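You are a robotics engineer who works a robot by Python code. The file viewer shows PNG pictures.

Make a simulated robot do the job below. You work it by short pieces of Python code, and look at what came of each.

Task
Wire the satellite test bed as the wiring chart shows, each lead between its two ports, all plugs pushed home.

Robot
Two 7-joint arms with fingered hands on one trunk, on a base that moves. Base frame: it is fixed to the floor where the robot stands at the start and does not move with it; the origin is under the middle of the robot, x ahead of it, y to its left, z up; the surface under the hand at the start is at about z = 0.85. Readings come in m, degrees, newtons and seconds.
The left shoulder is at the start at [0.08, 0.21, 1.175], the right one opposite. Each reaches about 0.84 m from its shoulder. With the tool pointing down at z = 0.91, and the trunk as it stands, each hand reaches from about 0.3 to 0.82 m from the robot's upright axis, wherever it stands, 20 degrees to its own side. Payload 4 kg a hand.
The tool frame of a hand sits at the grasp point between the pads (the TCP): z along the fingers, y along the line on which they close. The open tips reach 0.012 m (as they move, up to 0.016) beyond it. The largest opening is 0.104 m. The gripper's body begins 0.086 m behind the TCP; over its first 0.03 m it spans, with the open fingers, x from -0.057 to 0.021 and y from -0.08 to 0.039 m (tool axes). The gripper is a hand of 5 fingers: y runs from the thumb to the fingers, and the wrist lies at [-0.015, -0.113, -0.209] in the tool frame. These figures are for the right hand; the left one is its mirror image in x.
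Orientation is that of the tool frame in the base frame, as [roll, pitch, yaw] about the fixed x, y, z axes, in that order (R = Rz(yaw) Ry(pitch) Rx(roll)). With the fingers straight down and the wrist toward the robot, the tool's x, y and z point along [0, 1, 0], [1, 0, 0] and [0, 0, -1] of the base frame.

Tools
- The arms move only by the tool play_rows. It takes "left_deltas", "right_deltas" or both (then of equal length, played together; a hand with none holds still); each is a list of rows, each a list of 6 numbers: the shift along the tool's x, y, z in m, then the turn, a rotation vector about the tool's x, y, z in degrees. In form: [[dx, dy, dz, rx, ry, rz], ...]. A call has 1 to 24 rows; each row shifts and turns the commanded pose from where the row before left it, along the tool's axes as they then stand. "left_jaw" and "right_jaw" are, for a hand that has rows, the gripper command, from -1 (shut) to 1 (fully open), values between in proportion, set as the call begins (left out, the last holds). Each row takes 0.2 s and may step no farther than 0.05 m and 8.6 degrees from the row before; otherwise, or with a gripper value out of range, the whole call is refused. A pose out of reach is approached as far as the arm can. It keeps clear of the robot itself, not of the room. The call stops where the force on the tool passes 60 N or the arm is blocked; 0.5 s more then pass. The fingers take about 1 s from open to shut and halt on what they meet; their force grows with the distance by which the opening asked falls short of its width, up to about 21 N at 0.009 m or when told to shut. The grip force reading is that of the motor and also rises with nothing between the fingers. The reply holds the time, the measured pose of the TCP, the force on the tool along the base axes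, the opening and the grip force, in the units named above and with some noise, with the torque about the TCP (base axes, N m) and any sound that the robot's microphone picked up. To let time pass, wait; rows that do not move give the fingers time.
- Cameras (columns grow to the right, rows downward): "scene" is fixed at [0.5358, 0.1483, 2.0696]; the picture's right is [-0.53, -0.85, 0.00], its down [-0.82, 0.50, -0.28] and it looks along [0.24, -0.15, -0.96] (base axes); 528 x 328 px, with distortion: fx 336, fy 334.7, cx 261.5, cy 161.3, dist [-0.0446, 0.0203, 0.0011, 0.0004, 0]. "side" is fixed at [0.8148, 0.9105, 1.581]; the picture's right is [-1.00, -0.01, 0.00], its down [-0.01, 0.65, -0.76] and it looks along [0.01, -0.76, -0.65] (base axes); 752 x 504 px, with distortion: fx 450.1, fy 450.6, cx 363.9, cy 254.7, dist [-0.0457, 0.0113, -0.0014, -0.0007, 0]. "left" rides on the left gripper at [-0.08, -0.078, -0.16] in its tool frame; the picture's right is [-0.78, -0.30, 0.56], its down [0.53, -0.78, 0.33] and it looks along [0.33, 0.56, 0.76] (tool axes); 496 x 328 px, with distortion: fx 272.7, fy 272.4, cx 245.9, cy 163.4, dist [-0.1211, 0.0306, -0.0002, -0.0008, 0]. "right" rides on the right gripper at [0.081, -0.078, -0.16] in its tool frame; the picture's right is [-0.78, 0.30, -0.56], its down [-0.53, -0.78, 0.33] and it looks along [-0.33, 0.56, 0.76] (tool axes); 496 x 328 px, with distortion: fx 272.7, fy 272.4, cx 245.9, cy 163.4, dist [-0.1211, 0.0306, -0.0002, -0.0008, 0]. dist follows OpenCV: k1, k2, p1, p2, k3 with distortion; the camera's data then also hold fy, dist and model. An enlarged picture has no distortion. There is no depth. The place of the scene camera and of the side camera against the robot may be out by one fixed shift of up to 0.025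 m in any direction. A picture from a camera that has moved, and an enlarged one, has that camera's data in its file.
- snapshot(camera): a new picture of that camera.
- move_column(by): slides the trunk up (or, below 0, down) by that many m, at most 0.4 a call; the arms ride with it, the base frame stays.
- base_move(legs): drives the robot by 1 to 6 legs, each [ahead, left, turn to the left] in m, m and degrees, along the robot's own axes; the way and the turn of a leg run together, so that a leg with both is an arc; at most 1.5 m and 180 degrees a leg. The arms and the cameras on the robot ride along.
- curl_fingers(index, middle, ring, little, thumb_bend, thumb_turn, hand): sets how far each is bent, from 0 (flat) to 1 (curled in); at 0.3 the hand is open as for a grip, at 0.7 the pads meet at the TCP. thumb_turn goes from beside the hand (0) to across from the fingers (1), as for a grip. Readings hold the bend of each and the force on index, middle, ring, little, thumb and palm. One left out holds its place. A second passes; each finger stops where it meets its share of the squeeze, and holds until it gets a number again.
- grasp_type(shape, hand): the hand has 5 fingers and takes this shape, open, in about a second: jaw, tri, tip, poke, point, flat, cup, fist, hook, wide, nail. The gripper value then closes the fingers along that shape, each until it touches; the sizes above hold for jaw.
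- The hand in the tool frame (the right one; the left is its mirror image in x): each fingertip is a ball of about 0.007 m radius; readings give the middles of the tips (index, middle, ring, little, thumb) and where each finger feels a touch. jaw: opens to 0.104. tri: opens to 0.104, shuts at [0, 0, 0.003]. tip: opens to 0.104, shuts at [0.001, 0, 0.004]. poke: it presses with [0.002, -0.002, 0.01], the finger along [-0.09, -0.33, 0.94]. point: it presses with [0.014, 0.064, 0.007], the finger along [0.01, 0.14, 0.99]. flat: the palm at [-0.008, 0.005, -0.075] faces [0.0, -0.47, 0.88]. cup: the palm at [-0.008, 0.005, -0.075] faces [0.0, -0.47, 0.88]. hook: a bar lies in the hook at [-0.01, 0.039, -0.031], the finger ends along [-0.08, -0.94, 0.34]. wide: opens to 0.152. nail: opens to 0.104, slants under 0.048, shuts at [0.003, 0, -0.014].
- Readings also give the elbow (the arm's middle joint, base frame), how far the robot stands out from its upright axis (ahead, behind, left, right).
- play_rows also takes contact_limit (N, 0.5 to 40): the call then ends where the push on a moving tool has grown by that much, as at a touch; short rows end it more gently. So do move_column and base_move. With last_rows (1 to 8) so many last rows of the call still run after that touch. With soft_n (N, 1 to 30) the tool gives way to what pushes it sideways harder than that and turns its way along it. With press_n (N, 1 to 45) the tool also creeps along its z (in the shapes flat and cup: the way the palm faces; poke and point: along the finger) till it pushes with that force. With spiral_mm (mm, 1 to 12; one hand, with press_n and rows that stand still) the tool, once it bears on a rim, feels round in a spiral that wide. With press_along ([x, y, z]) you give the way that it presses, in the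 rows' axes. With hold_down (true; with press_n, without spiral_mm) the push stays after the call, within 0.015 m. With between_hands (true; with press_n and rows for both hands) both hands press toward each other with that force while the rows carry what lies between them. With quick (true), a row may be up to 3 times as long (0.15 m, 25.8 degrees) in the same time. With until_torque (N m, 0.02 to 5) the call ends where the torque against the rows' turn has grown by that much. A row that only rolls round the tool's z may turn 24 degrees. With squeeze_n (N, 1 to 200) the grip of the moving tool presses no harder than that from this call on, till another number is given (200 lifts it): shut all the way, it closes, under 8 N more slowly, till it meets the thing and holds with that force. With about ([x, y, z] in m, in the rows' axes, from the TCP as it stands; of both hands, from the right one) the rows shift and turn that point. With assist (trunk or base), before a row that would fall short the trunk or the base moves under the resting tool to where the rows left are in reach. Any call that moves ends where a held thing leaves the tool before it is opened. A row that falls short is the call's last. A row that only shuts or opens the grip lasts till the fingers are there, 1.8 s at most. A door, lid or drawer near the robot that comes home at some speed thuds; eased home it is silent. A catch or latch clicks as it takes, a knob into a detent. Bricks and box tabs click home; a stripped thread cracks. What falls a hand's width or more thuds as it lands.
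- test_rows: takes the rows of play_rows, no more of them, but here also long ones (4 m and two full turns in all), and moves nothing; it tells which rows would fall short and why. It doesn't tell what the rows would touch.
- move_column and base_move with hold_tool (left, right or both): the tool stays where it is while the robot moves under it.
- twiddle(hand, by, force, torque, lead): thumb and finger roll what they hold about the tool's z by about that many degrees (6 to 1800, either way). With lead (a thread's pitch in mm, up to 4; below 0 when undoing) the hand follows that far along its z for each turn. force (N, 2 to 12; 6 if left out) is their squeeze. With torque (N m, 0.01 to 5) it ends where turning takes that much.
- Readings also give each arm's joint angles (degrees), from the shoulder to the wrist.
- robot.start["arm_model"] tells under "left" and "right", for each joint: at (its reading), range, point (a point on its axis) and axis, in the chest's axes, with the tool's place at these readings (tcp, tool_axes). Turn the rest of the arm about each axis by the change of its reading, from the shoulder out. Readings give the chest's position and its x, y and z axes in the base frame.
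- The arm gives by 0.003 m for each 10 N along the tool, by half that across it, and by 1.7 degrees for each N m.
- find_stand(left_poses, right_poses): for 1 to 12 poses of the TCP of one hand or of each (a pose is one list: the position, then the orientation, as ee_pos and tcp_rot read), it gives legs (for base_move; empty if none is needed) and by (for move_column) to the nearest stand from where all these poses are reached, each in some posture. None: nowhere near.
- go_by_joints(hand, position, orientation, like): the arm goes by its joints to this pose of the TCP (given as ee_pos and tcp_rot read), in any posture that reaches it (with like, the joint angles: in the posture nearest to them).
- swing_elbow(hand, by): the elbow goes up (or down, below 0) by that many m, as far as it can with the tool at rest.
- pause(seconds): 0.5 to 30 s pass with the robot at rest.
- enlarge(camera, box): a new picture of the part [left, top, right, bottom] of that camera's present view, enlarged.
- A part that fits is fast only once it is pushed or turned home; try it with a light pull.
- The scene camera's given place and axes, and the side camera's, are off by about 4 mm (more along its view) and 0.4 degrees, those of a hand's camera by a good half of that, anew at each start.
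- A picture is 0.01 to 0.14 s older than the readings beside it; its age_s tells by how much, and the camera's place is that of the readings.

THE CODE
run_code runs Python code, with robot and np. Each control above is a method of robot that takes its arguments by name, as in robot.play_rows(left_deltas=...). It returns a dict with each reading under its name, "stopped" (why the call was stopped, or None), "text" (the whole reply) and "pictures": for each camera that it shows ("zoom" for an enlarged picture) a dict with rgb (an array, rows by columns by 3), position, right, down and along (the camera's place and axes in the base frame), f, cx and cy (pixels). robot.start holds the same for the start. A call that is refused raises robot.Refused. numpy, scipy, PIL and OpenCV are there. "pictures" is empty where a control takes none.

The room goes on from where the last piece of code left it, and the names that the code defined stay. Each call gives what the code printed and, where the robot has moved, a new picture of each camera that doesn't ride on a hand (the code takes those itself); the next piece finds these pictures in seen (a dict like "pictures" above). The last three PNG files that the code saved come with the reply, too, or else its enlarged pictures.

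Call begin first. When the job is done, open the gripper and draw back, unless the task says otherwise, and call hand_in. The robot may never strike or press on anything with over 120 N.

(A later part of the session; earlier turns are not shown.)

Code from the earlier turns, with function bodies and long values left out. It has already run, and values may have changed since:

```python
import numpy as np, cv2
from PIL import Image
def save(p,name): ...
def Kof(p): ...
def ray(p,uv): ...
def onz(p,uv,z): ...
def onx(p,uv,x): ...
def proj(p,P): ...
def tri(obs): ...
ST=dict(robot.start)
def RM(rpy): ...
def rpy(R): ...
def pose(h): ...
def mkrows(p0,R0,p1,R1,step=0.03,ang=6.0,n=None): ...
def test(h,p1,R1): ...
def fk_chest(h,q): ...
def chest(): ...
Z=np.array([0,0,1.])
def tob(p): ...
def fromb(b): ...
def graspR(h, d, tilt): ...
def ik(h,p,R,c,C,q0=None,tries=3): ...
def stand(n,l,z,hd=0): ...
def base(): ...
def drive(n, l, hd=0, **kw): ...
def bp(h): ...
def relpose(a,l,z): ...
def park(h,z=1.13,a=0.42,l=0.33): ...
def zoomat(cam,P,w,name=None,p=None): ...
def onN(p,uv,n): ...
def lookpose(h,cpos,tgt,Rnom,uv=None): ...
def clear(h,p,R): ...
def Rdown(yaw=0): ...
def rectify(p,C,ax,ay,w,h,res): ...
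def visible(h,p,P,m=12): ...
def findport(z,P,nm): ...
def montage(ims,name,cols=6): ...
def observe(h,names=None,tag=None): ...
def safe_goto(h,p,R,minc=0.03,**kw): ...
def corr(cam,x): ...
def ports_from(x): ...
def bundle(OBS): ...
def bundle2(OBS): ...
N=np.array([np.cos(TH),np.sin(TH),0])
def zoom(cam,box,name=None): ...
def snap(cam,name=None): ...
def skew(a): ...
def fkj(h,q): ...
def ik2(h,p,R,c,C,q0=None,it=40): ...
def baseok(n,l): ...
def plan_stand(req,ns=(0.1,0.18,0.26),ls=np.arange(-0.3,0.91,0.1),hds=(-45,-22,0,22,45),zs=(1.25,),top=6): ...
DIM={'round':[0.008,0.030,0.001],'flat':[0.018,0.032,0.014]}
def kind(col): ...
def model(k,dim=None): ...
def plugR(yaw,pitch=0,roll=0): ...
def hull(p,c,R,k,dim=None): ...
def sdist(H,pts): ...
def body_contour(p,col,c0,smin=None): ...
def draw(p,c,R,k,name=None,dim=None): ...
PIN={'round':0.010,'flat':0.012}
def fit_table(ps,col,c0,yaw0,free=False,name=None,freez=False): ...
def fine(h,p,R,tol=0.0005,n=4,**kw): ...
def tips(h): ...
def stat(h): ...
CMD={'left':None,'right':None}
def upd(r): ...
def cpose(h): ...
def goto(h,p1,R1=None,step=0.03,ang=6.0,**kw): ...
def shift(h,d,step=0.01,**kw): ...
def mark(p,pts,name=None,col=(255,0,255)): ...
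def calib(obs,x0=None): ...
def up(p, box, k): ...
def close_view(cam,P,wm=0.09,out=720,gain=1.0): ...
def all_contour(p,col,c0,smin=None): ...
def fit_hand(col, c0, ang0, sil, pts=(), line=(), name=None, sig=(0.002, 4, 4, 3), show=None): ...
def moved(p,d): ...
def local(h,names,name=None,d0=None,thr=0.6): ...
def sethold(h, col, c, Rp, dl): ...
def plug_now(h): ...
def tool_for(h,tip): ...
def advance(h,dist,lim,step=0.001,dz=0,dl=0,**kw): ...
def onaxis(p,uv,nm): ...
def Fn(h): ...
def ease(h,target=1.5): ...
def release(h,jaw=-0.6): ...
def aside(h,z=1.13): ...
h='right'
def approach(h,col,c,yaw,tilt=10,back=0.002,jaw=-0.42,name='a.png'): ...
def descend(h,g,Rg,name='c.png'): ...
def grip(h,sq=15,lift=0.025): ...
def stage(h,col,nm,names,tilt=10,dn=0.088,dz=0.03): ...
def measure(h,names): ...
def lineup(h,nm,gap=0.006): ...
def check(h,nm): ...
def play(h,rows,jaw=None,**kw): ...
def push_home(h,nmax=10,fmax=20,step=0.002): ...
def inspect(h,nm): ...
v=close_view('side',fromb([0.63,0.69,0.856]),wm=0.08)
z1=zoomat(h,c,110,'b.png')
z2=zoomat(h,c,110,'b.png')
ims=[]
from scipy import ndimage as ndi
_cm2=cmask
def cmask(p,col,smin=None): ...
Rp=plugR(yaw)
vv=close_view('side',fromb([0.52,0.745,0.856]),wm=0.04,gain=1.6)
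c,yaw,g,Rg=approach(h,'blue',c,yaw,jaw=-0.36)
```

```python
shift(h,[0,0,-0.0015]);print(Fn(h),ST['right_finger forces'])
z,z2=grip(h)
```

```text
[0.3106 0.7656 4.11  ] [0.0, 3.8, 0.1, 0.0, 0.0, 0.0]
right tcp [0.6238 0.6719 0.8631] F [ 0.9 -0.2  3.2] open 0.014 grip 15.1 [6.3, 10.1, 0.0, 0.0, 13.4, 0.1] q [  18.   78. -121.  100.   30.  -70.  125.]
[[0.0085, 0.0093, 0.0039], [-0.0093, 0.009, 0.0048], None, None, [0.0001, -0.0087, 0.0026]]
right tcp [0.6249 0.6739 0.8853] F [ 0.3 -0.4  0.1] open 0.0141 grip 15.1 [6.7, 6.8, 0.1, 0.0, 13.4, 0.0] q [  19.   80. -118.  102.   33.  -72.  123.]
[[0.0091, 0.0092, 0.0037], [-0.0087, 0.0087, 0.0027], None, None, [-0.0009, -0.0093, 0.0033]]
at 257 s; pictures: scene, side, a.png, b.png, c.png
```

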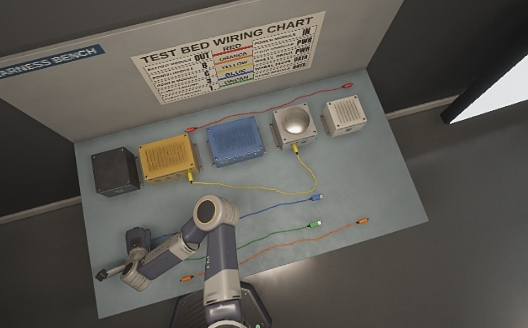

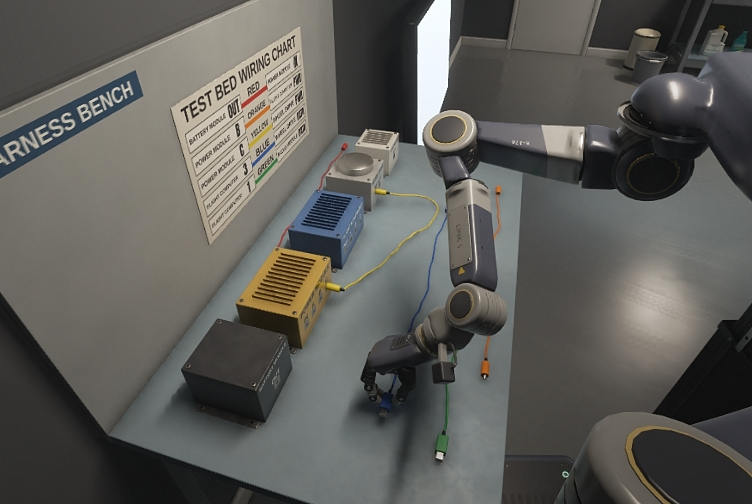

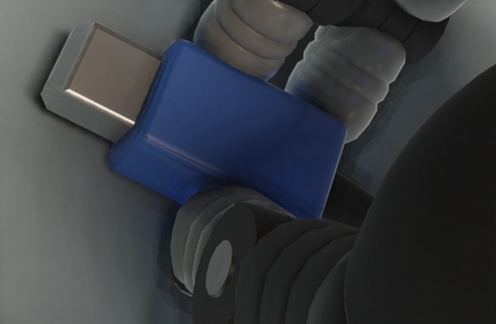

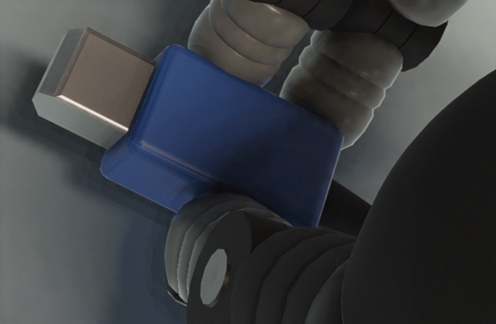

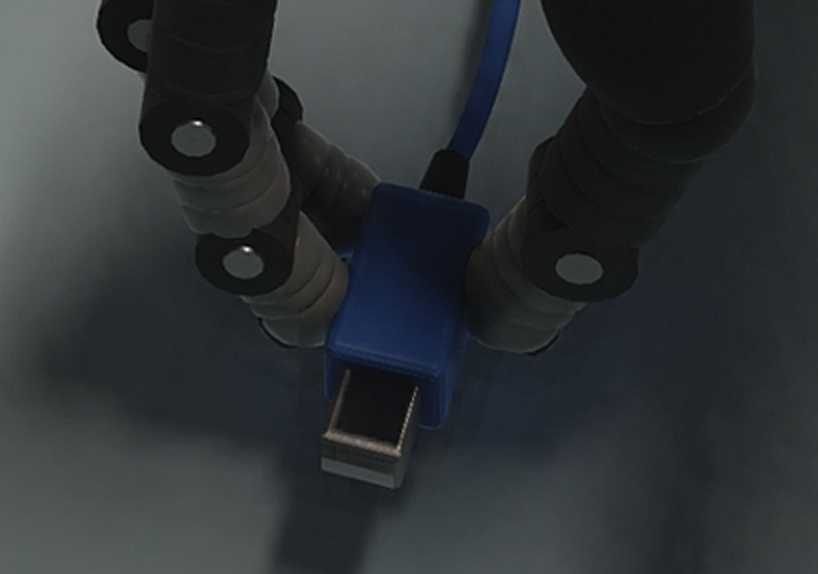

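```python
goto(h,fromb([0.60,0.62,0.99]),None,step=0.02)
goto(h,fromb([0.58,0.50,1.0]),graspR(h,plugR(50)[:,0],10),step=0.02,ang=5)
drive(0.17,0.37,15)
stat(h)
out=stage(h,'blue','F3',['F3','F2'])
```

```text
base [ 0.167  0.376 15.038]
right tcp [0.5775 0.2957 1.0001] F [-0.1 -0.2  0.5] open 0.0143 grip 14.7 [7.0, 7.1, 0.0, 0.0, 14.0, 0.0] q [  39.   90. -106.  131.   52. -105.  151.]
every row is in reach
right fingertips at the last pose, as now bent (base frame): [[0.763, -0.019, 0.918], [0.747, -0.015, 0.915], [0.724, 0.01, 0.98
every row is in reach
right fingertips at the last pose, as now bent (base frame): [[0.836, -0.04, 0.896], [0.82, -0.036, 0.893], [0.797, -0.011, 0.95
right tcp [0.7296 0.2053 0.9215] F [0.1 0.2 0.3] open 0.0143 grip 15.6 [6.8, 7.3, 0.0, 0.1, 14.2, 0.0] q [  40.   80. -107.   85.   56. -102.  157.]
right offset [-0.9  0.6  0.1] ['F3', 'F2'] [ 0.  -0.1  0.   0.1]
at 267 s; pictures: scene, side, c.png, b.png, a.png
```

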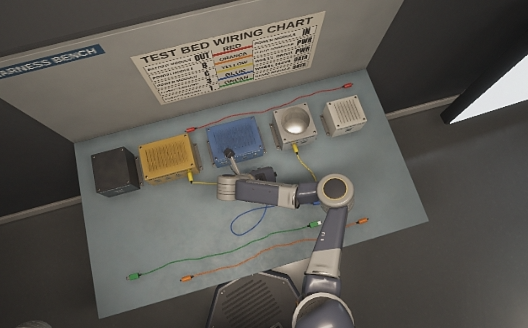

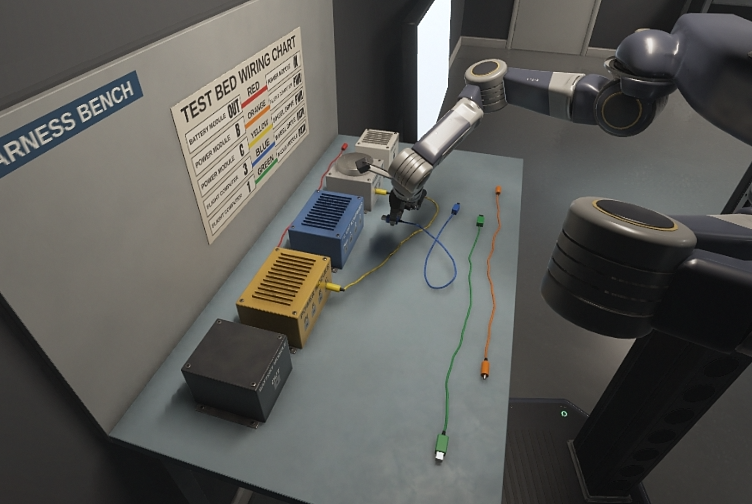

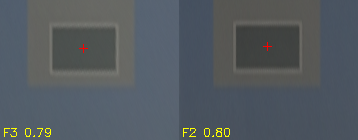

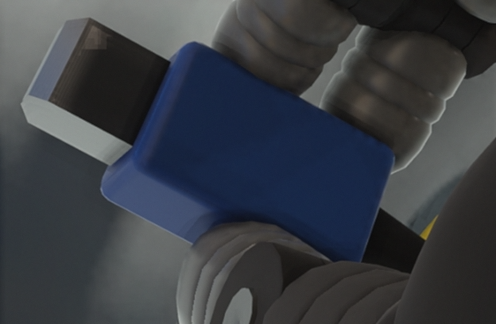

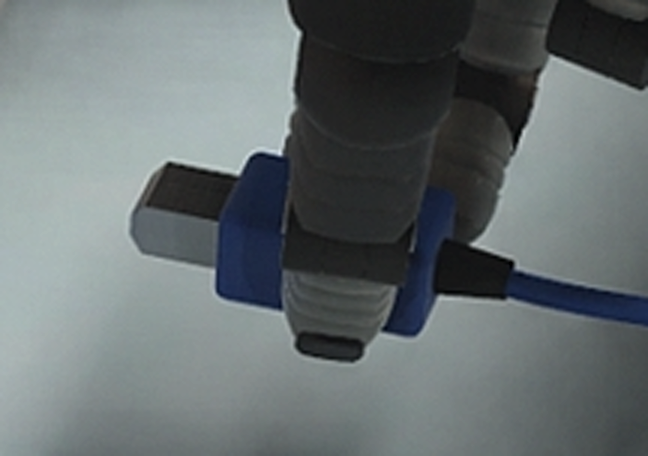

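```python
TG=dict(xs=0.025,hw=0.006,hh=0.004,xe=0.027,tw=0.005,th=0.002)
def tongue_lines():
    t=TG;Ls=[]
    ring=lambda x,w,hh:[(x,w,hh),(x,-w,hh),(x,-w,-hh),(x,w,-hh)]
    a,b,e=ring(0.015,t['hw'],t['hh']),ring(t['xs'],t['hw'],t['hh']),ring(t['xe'],t['tw'],t['th'])
    for i in range(4): Ls+=[(a[i],b[i]),(b[i],b[(i+1)%4]),(b[i],e[i]),(e[i],e[(i+1)%4])]
    return Ls
_draw=draw
def draw(p,c,R,k,name=None,dim=None):
    im=_draw(p,c,R,k,None,dim)
    if k=='flat':
        for a,b in tongue_lines():
            u=np.round(proj(p,c+np.array([a,b])@R.T)*16).astype(int)
            cv2.line(im,tuple(map(int,u[0])),tuple(map(int,u[1])),(255,255,0),1,cv2.LINE_AA,4)
    if name: Image.fromarray(im).save(name)
    return im
dl,vo,vs=out;vom=moved(vo,dl)
p,R=pose(h);c0=p+0.003*N-0.007*Z+dl
c,Rp=fit_hand('blue',c0,(0,0,0),[vom,vs],sig=(0.0015,4,4,4))
for nm,a,b in[('TR',(88,18),(167,161)),('TL',(50,102),(144,205)),('BL',(27,121),(141,252)),('tipTR',(66,21),(151,178)),('tipTL',(26,95),(133,212)),('tipBL',(21,104),(130,234))]:
    X_,e=tri([(vom,a),(vs,b)]);print(nm,((X_-c)@Rp*1000).round(1),e)
montage([draw(vom,c,Rp,'flat'),draw(vs,c,Rp,'flat')],'a.png',2)
```

```text
dx [ 1.7  0.5 -0.7  1.1  3.3 -3.4] ypr [ 1.1  3.3 -3.4] tip [0.7603 0.207  0.9155]
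TR [25.8 -6.6  3. ] [0.0001, 0.0001]
TL [26.1  5.   4.2] [0.0001, 0.0001]
BL [26.1  5.3 -4.1] [0.0001, 0.0001]
tipTR [27.6 -6.3 -0.2] [0.0001, 0.0001]
tipTL [28.1  4.4  1.9] [0.0004, 0.0004]
tipBL [27.9  4.5 -1.9] [0.0, 0.0]
at 267 s; pictures: a.png
```

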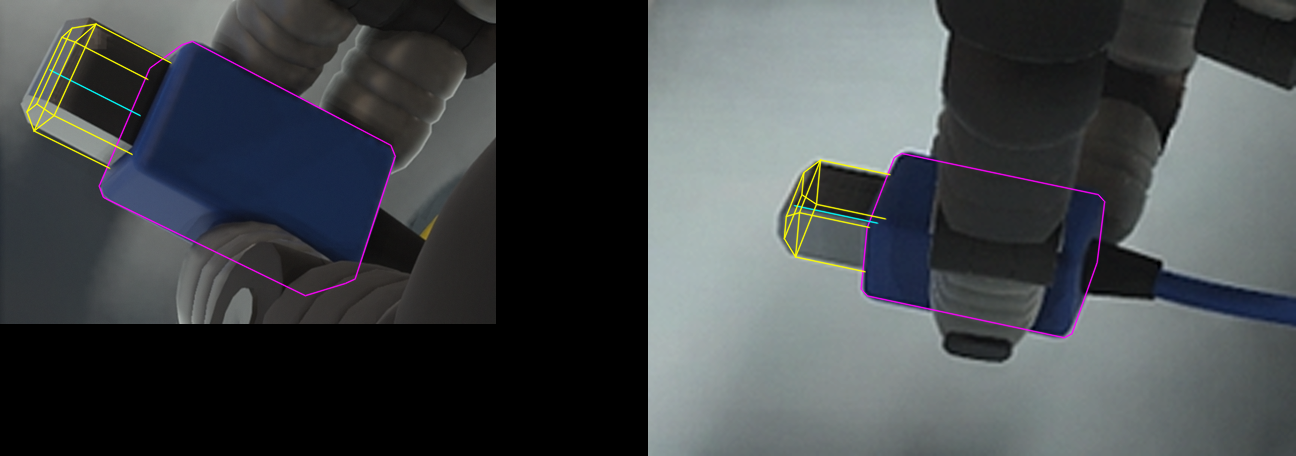

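```python
TG.update(xs=0.026,hw=0.0058,hh=0.0041,xe=0.028,tw=0.005,th=0.0019);PIN['flat']=0.013
def TP(n):
    t=TG;sy=1 if n[-1]=='L' else -1;sz=1 if n[-2]=='T' else -1
    if n.startswith('tip'): return (t['xe'],sy*t['tw'],sz*t['th'])
    return (t['xs'],sy*t['hw'],sz*t['hh'])
pts=[(vom,TP(n),uv) for n,uv in[('TR',(88,18)),('TL',(50,102)),('BL',(27,121)),('tipTL',(26,95)),('tipBL',(21,104))]]+[(vs,TP(n),uv) for n,uv in[('TR',(167,161)),('TL',(144,205)),('BL',(141,252)),('tipTL',(133,212)),('tipBL',(130,234))]]
c,Rp=fit_hand('blue',c0,(0,0,0),[vom,vs],pts=pts,line=[(vs,(510,279))],sig=(0.0015,4,4,4),name='a.png')
sethold(h,'blue',c,Rp,dl);CMD[h]=pose(h)
vs,vo=lineup(h,'F3')
```

```text
dx [ 1.7  0.4 -0.8 -0.   2.5  0.2] ypr [-0.   2.5  0.2] tip [0.7613 0.2064 0.9151]
right tcp [0.7797 0.2042 0.8938] F [ 0.7 -0.5 -0.3] open 0.015 grip 15.3 [6.3, 7.4, 0.0, 0.0, 13.6, 0.1] q [  34.   77. -106.   67.   56.  -97.  147.]
tip [0.8111 0.2051 0.8881] port [0.817  0.2051 0.8891]
at 270 s; pictures: scene, side, a.png, b.png, c.png
```

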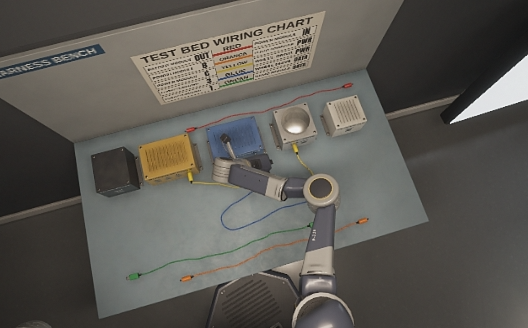

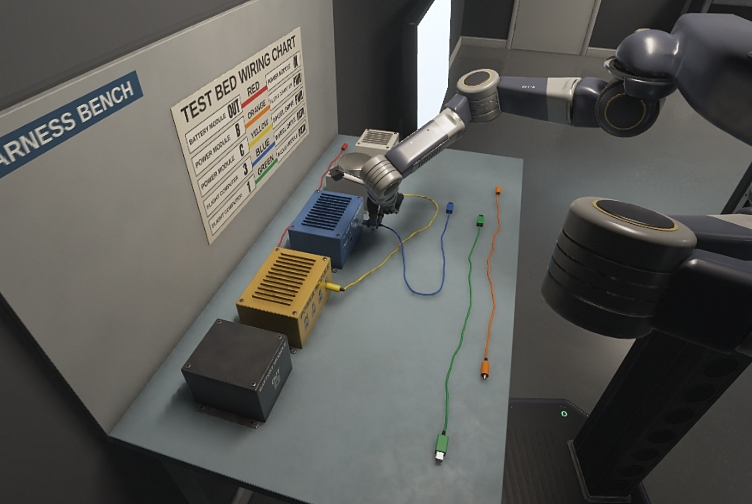

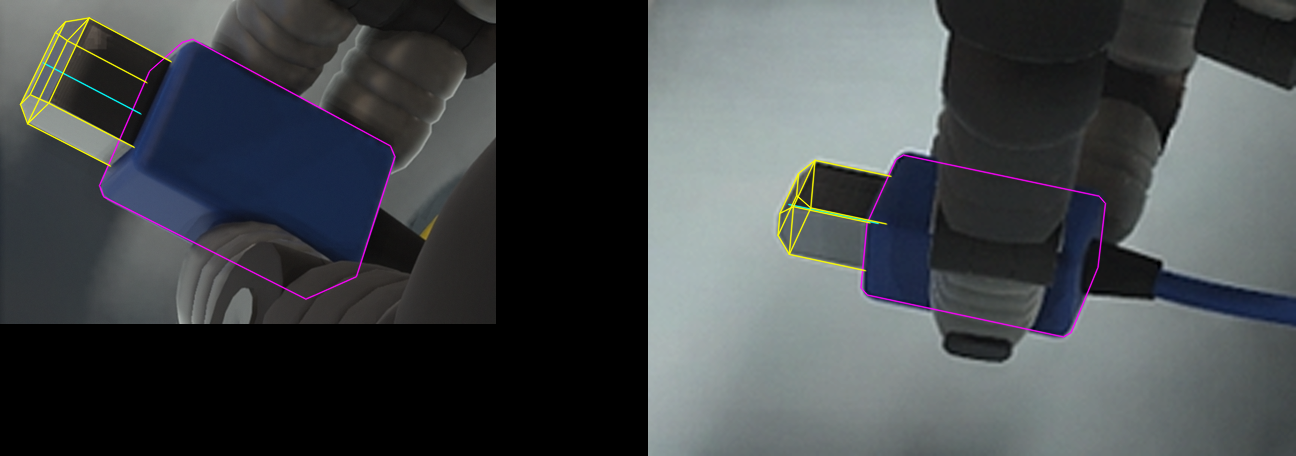

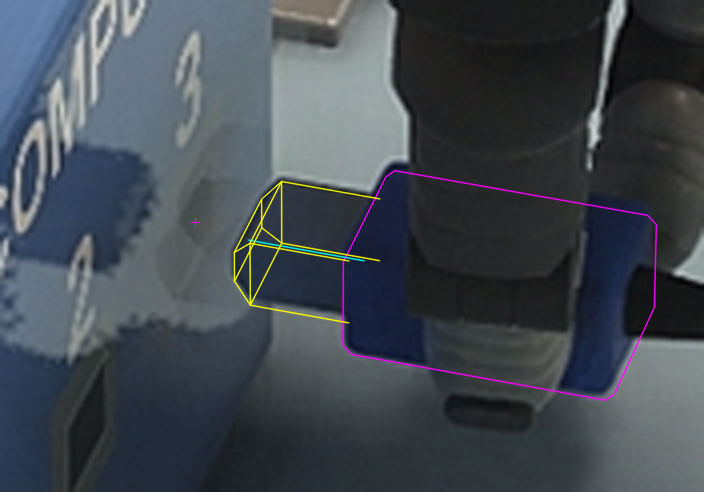

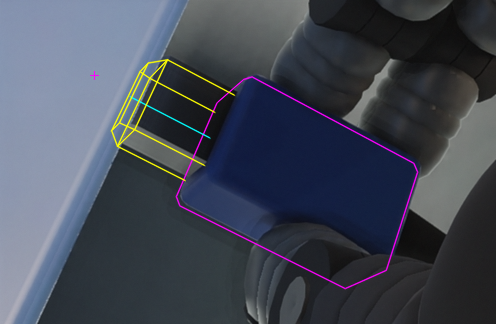

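```python
play(h,[[0]*6]*2,jaw=-1,squeeze_n=20)
r=advance(h,0.011,4,dz=0.0003)
vs,vo=check(h,'F3')
```

```text
tip [821.8 204.6 888. ] F [-3.5 -0.1  0.6] fing [8.9, 9.1, 0.1, 0.0, 18.1, 0.0]
tip [0.8218 0.2046 0.888 ] port [0.817  0.2051 0.8891]
at 275 s; pictures: scene, side, b.png, c.png
```

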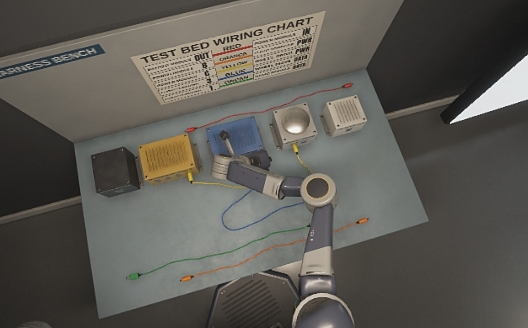

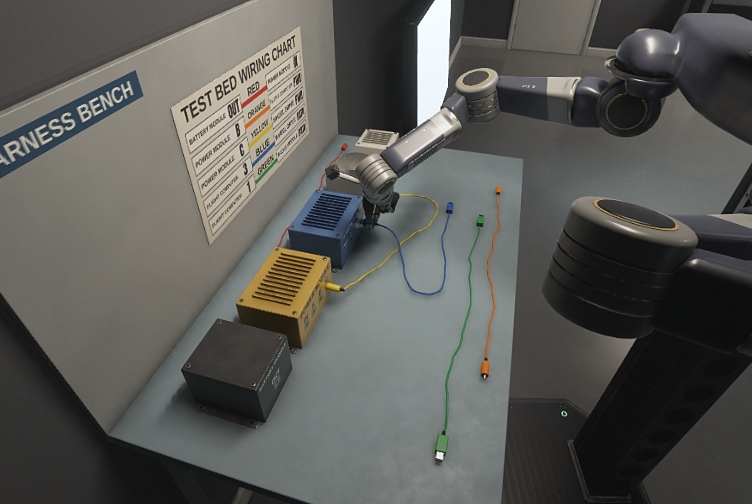

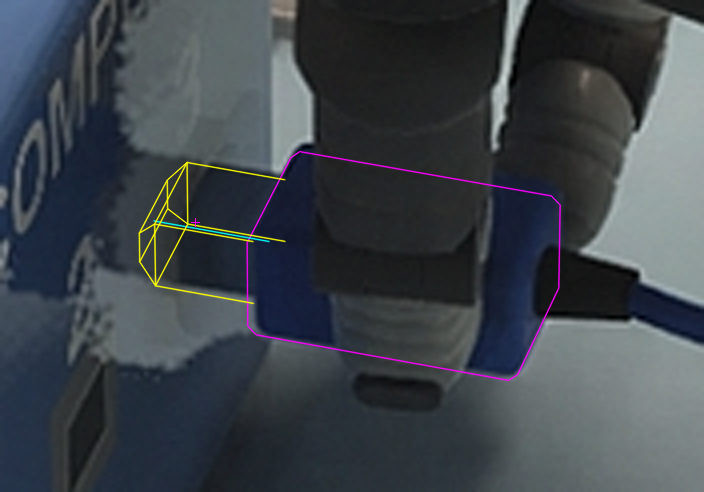

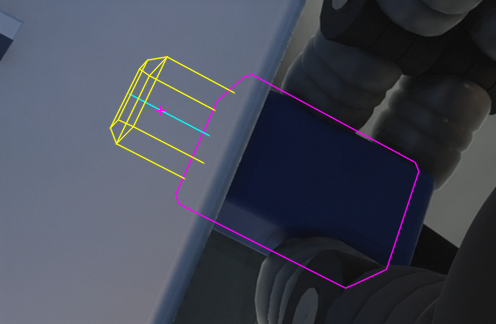

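```python
print(push_home(h,nmax=9))
vs,vo=check(h,'F3')
```

```text
tip [823.  204.7 887.9] F [-3.9 -0.7  0.7] fing [9.4, 9.2, 0.0, 0.0, 18.0, 0.1]
tip [824.5 204.4 887.9] F [-5.2  0.1  0.9] fing [9.3, 9.7, 0.0, 0.1, 19.1, 0.1]
tip [825.8 204.4 887.9] F [-7.2 -0.1  0.7] fing [9.8, 9.4, 0.0, 0.0, 19.0, 0.0]
tip [827.5 204.6 887.6] F [-9.3  0.1  1.4] fing [9.4, 9.9, 0.0, 0.0, 19.2, 0.0]
tip [829.1 204.3 887.4] F [-10.9  -0.2   0.8] fing [9.4, 9.6, 0.0, 0.1, 19.0, 0.1]
  >> heard: snap
tip [831.1 204.7 887.4] F [-9.5 -0.2  1.4] fing [9.6, 9.5, 0.0, 0.0, 19.0, 0.0]
tip [832.1 205.  887.3] F [-10.1   0.    1.9] fing [9.7, 9.6, 0.0, 0.0, 19.1, 0.0]
tip [833.  205.1 887.2] F [-11.9  -1.5   2. ] fing [10.0, 10.4, 0.1, 0.1, 18.7, 0.0]
tip [833.5 204.9 887. ] F [-16.4  -2.1   1.4] fing [9.9, 11.0, 0.0, 0.0, 19.1, 0.0]
True
tip [0.8335 0.2049 0.887 ] port [0.817  0.2051 0.8891]
at 288 s; pictures: scene, side, b.png, c.png
```

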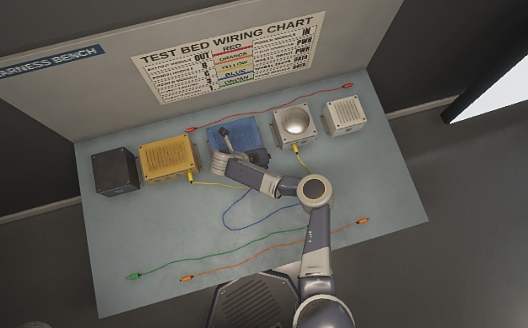

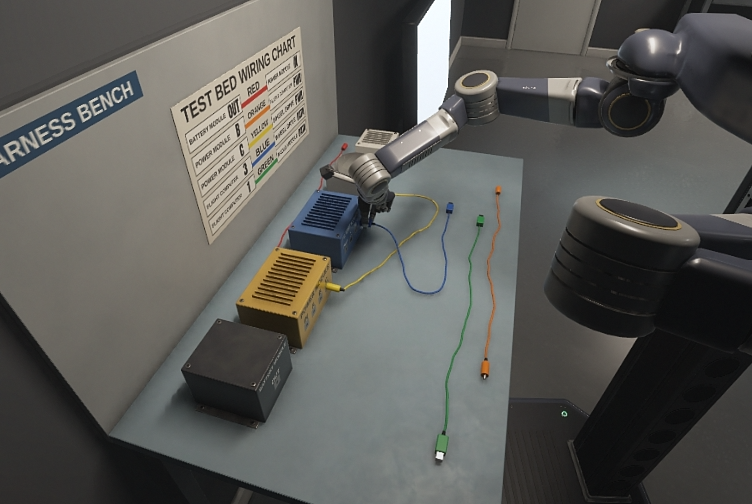

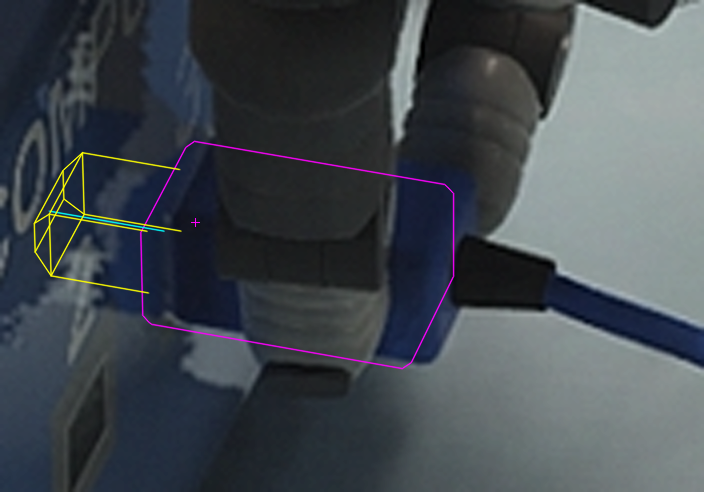

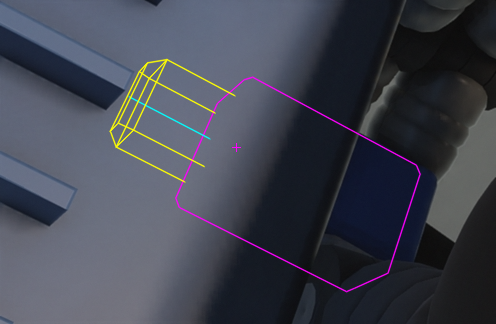

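```python
ease(h);release(h,jaw=-0.52);inspect(h,'F3')
shift(h,[-0.04,0,0.06],step=0.02)
```

```text
F [-16.6  -1.8   1.2] [800.1 203.3 894.9]
  F [-13.1  -2.6   0.2] [799.8 203.5 894.9]
  F [-9.9 -1.  -0.1] [799.7 203.5 895.8]
  F [-6.6 -1.   1.2] [799.3 203.4 895.6]
  F [-3.6  0.1 -0.4] [798.  203.6 895.1]
  F [-1.3  0.6  0.7] [798.1 203.1 894.8]
  F [0.8 1.7 1.3] [797.8 202.9 894.7]
  F [3.9 2.6 0.5] [798.5 205.2 897.5]
open 0.0256 [0.0, 0.0, 0.0, 0.0, 0.1, 0.0] [ 0.1 -0.2  0.2]
at 304 s; pictures: scene, side, a.png, b.png
```

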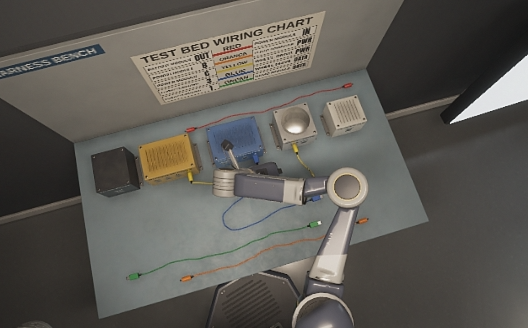

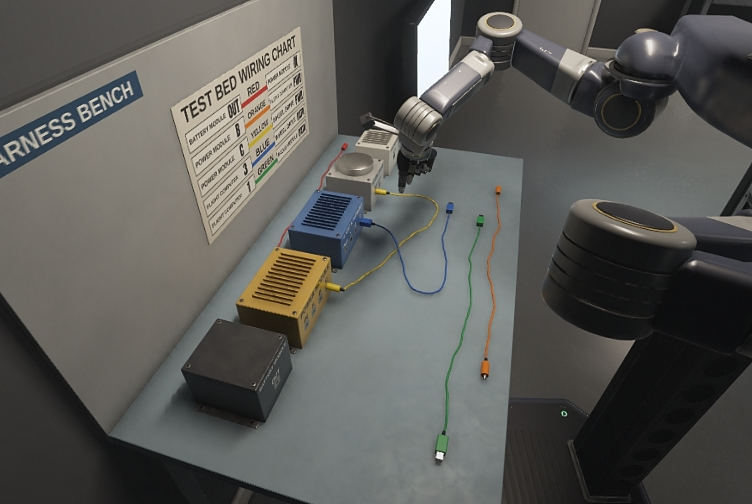

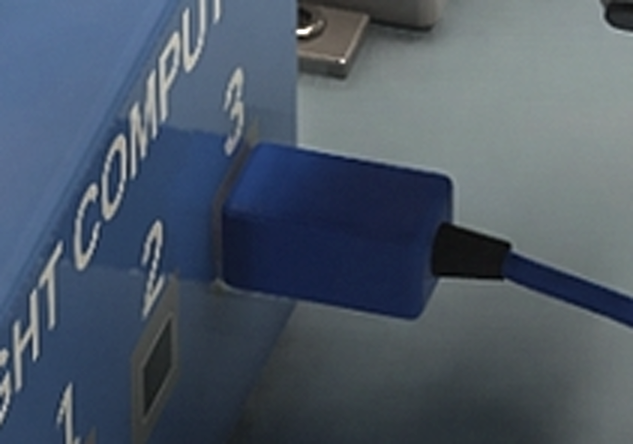

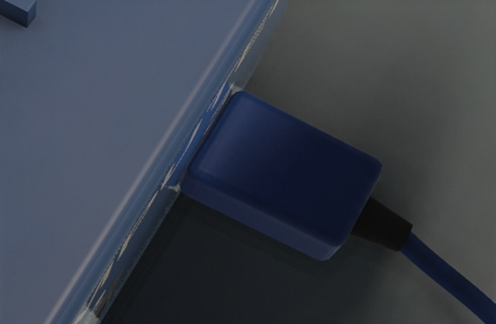

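```python
park('right',l=0.25,z=1.08)
drive(0.05,0.80,15)
v=close_view('scene',fromb([0.52,0.72,0.856]),wm=0.1)
c,yaw=fit_table([v],'green',fromb([0.52,0.72,0.856]),90)
d=plugR(yaw)[:,0];Rg=graspR(h,d,10)
play(h,[[0]*6],jaw=-0.36)
print(test(h,c+0.008*Z,Rg)[:100])
if safe_goto(h,c+0.07*Z-0.03*d,Rg):
    play(h,[[0]*6]*2);stat(h)
    c,yaw,g,Rg=approach(h,'green',c,yaw,jaw=-0.36)
    z=descend(h,g,Rg)
```

```text
base [ 0.055  0.801 14.738]
green fit [520.9 717.   90.1] rms 2.9
every row is in reach
right fingertips at the last pose, as now bent (base frame): [[0.723, 0.549, 0
right tcp [0.5193 0.6898 0.926 ] F [-0.8  0.2 -0.8] open 0.0327 grip 0.1 [0.1, 0.1, 0.0, 0.0, 0.0, 0.1] q [  77.   72. -114.  123.   26.  -61.   82.]
green fit [520.1 716.8  90.2] rms 0.17
green fit [522.2 716.4  91.6] rms 0.85
STOPPED: stopped in row 8 (right hand): the force on the tool changed by as much as was asked; the commanded pose now lies on the row's line, as far along as the tool got
right tcp [0.5209 0.7149 0.8635] F [-0.9 -0.8  1. ] open 0.0327 grip 0.0 [0.2, 1.4, 0.0, 0.0, 0.0, 0.1] q [  73.   62. -121.  114.   14.  -59.   86.]
[[0.5451 0.7248 0.861 ]
 [0.5436 0.7073 0.8581]
 [0.4954 0.7153 0.8609]] [None, [-0.0123, 0.0227, 0.012], None, None, None]
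at 320 s; pictures: scene, side, a.png, b.png, c.png
```

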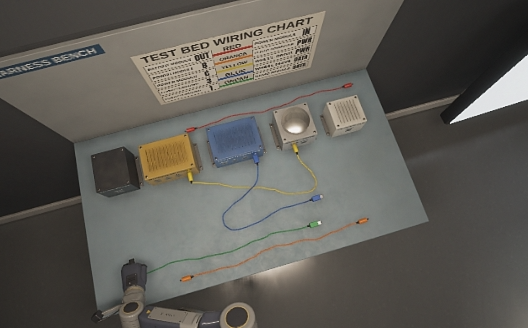

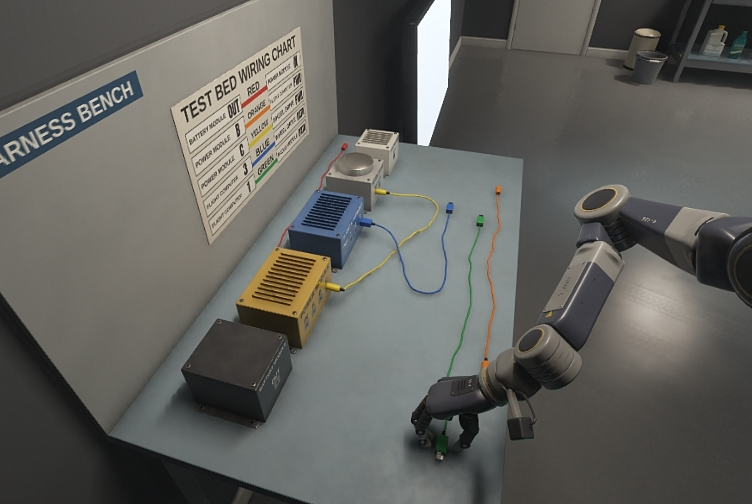

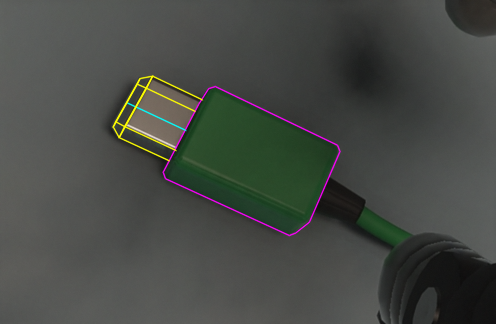

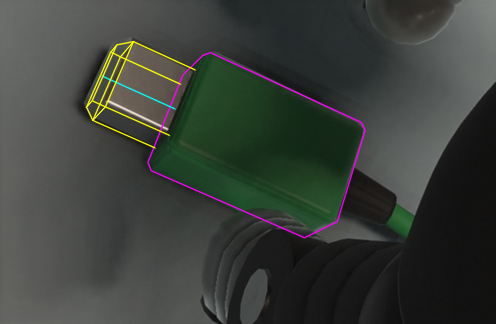

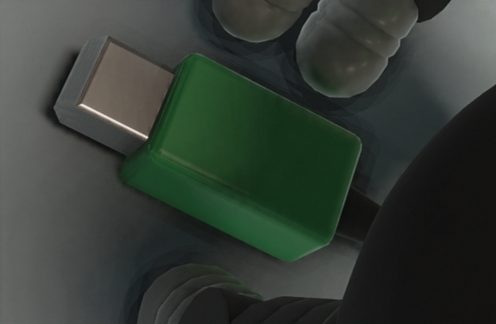

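```python
shift(h,[0,0,-0.0012]);print(Fn(h),ST['right_finger forces'])
z,z2=grip(h)
```

```text
[0.0975 0.8916 3.26  ] [0.0, 3.8, 0.0, 0.0, 0.0, 0.0]
right tcp [0.5218 0.7149 0.8638] F [1.2 0.2 3. ] open 0.0155 grip 14.7 [6.9, 9.6, 0.0, 0.0, 13.4, 0.0] q [  73.   62. -122.  114.   14.  -58.   86.]
[[0.0087, 0.0106, 0.0045], [-0.01, 0.0108, 0.005], None, None, [-0.0006, -0.0078, 0.0027]]
right tcp [0.52   0.7147 0.8859] F [-0.2 -0.4  0.2] open 0.0144 grip 10.3 [4.5, 4.8, 0.0, 0.1, 9.4, 0.1] q [  73.   64. -118.  117.   18.  -61.   84.]
[[0.0086, 0.0096, 0.003], [-0.008, 0.0101, 0.0042], None, None, [0.0012, -0.0073, 0.0021]]
at 326 s; pictures: scene, side, a.png, b.png, c.png
```

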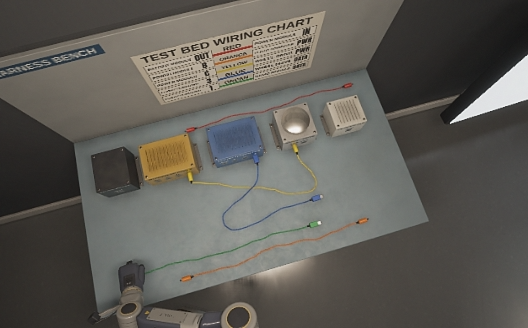

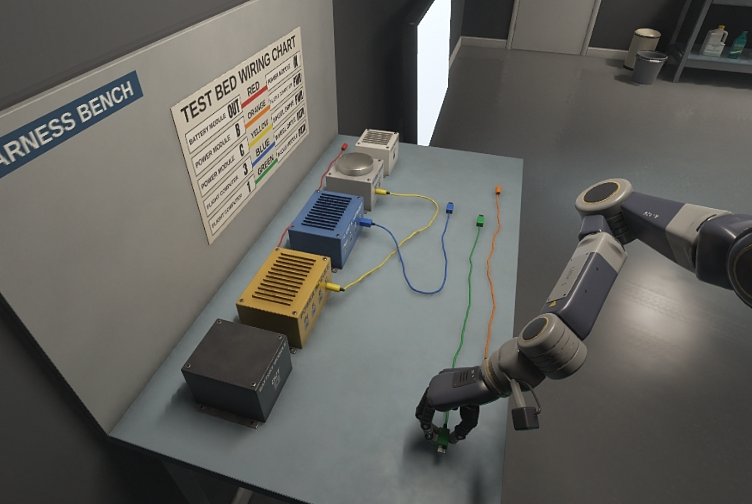

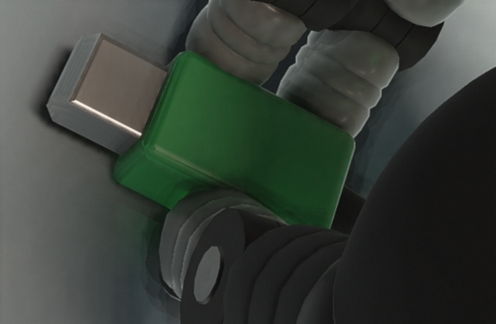

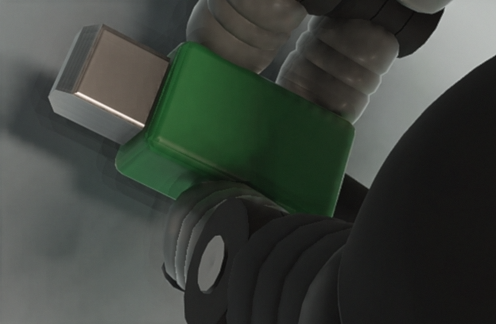

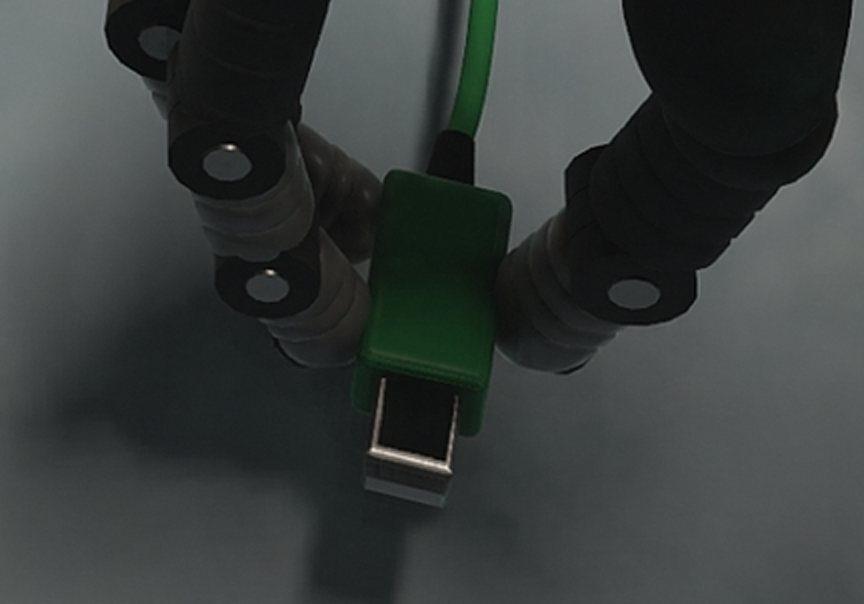

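```python
goto(h,fromb([0.55,0.70,0.99]),None,step=0.02)
drive(0.07,0.56,15)
goto(h,fromb([0.58,0.46,1.0]),graspR(h,plugR(50)[:,0],10),step=0.02,ang=5)
drive(0.17,0.45,15)
stat(h)
out=stage(h,'green','F1',['F1','FP','F2'])
```

```text
base [ 0.069  0.56  15.038]
base [ 0.17   0.45  14.938]
right tcp [0.6833 0.352  1.0001] F [-0.1  0.6  0. ] open 0.014 grip 10.5 [4.9, 4.3, 0.0, 0.0, 9.2, 0.0] q [  49.   74.  -92.  116.   37. -105.  117.]
every row is in reach
right fingertips at the last pose, as now bent (base frame): [[0.783, 0.054, 0.917], [0.766, 0.059, 0.914], [0.744, 0.084, 0.98]
every row is in reach
right fingertips at the last pose, as now bent (base frame): [[0.856, 0.033, 0.895], [0.839, 0.038, 0.893], [0.817, 0.063, 0.958
right tcp [0.7272 0.2833 0.9198] F [-0.7  0.2  0.1] open 0.0143 grip 10.3 [5.0, 4.5, 0.1, 0.0, 9.5, 0.1] q [  42.   70.  -96.   86.   45. -111.  152.]
right offset [-1.4  0.1 -0.1] ['F1', 'FP', 'F2'] [ 0.  -0.1 -0.1 -0.   0.1  0.2]
at 338 s; pictures: scene, side, c.png, b.png, a.png
```

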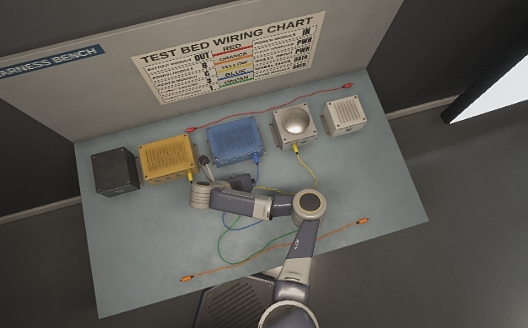

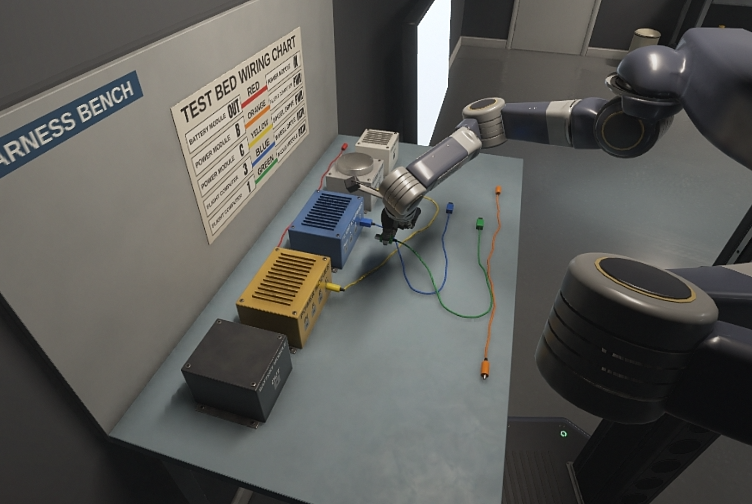

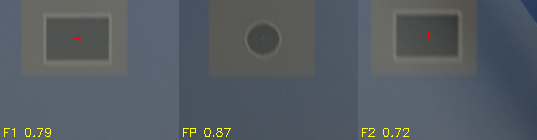

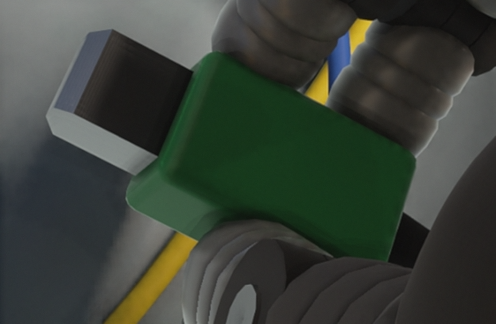

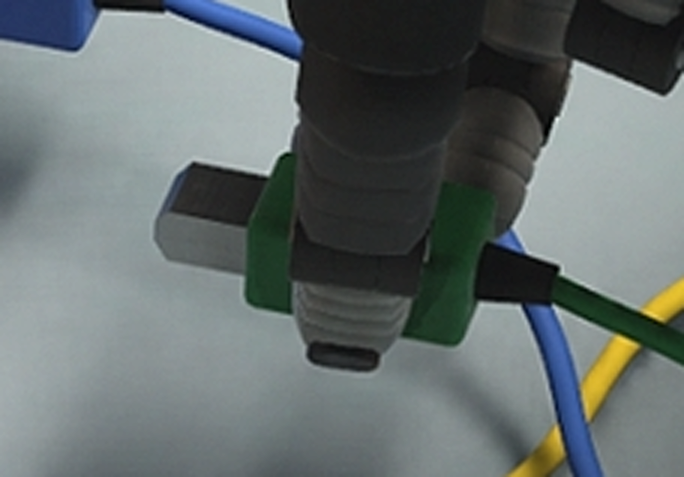

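```python
dl,vo,vs=out;vom=moved(vo,dl)
p,R=pose(h);c0=p+0.002*N-0.007*Z+dl
pts=[(vom,TP(n),uv) for n,uv in[('TR',(112,29)),('TL',(76,113)),('BL',(53,134)),('tipTL',(54,105)),('tipBL',(46,115))]]+[(vs,TP(n),uv) for n,uv in[('TR',(193,162)),('TL',(171,210)),('BL',(167,260)),('tipTL',(156,217)),('tipBL',(154,240))]]
c,Rp=fit_hand('green',c0,(0,0,0),[vom,vs],pts=pts,line=[(vs,(556,285))],sig=(0.0015,4,4,4),name='a.png')
sethold(h,'green',c,Rp,dl);CMD[h]=pose(h)
vs,vo=lineup(h,'F1')
```

```text
dx [0.4 0.2 0.4 0.8 2.1 2.2] ypr [0.8 2.1 2.2] tip [0.7563 0.2841 0.9142]
right tcp [0.7829 0.2806 0.8964] F [0.5 0.  0.3] open 0.0143 grip 10.7 [5.0, 4.6, 0.1, 0.0, 9.5, 0.0] q [  33.   71.  -95.   66.   44. -105.  143.]
tip [0.8112 0.281  0.8892] port [0.817  0.2811 0.8891]
at 341 s; pictures: scene, side, a.png, b.png, c.png
```

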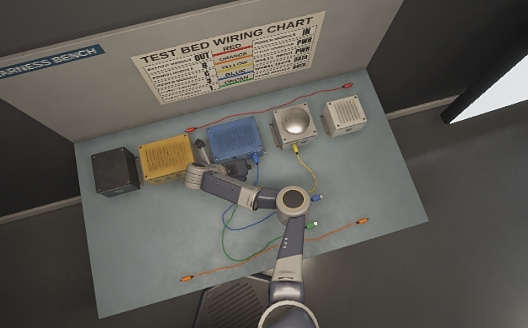

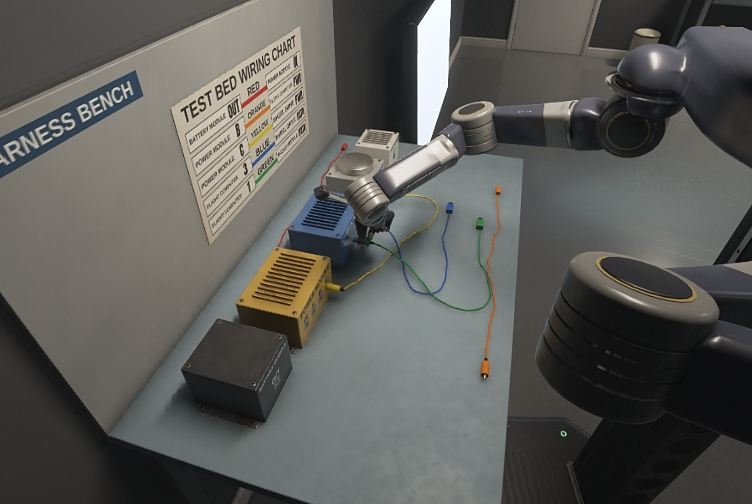

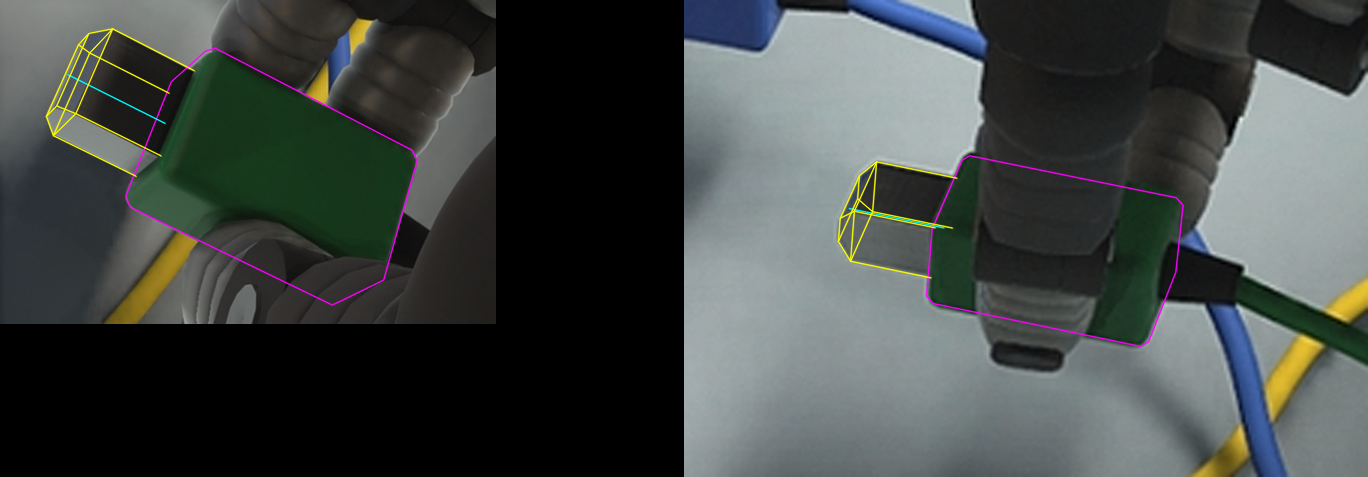

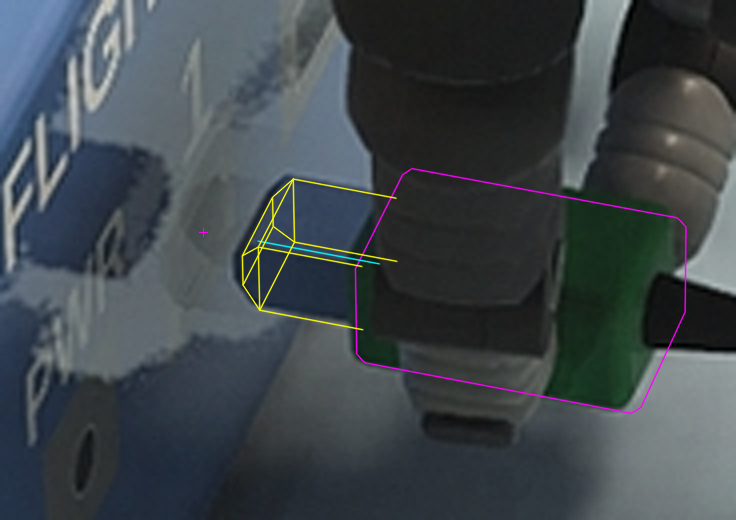

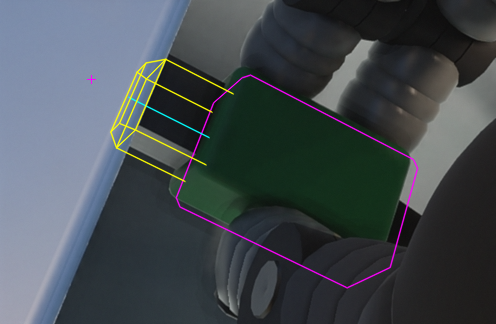

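```python
play(h,[[0]*6]*2,jaw=-1,squeeze_n=20)
r=advance(h,0.011,4)
if tob(plug_now(h)[0])[0]>0.8205 and -tob(r[h+'_mean force'])[0]<5: print(push_home(h,nmax=9))
vs,vo=check(h,'F1');print(ST.get('right_touch'))
```

```text
STOPPED: stopped in row 11 (right hand): the force on the tool changed by as much as was asked; the commanded pose now lies on the row's line, as far along as the tool got
tip [821.7 279.4 889.1] F [-2.6  1.   0.6] fing [9.9, 9.7, 0.0, 0.1, 20.0, 0.0]
tip [823.1 279.4 889.2] F [-4.2  0.9  0.2] fing [9.7, 9.7, 0.1, 0.0, 20.1, 0.1]
tip [825.  279.6 889.1] F [-4.   1.   0.4] fing [9.4, 9.0, 0.0, 0.1, 19.7, 0.0]
tip [826.2 280.1 889.3] F [-6.6  0.2 -0.1] fing [9.8, 9.2, 0.0, 0.1, 19.5, 0.0]
tip [827.4 280.3 889.7] F [-9.   0.7 -0.6] fing [9.9, 9.3, 0.0, 0.0, 19.5, 0.0]
tip [828.3 280.7 889.9] F [-11.    0.3  -0. ] fing [9.9, 9.3, 0.1, 0.0, 19.5, 0.0]
tip [829.6 280.6 889.8] F [-13.4   0.4   0.1] fing [9.8, 9.1, 0.0, 0.0, 19.6, 0.0]
  >> heard: snap
tip [831.6 280.5 889.8] F [-12.6  -1.2  -0.4] fing [11.0, 9.4, 0.0, 0.0, 18.3, 0.0]
tip [832.8 280.3 889.7] F [-14.6  -0.9   1.8] fing [11.6, 9.5, 0.0, 0.1, 18.7, 0.0]
True
tip [0.8328 0.2803 0.8897] port [0.817  0.2811 0.8891]
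[[0.0085, 0.0087, 0.0045], [-0.0099, 0.0082, 0.0028], None, None, [-0.001, -0.0089, 0.0033]]
at 358 s; pictures: scene, side, b.png, c.png
```

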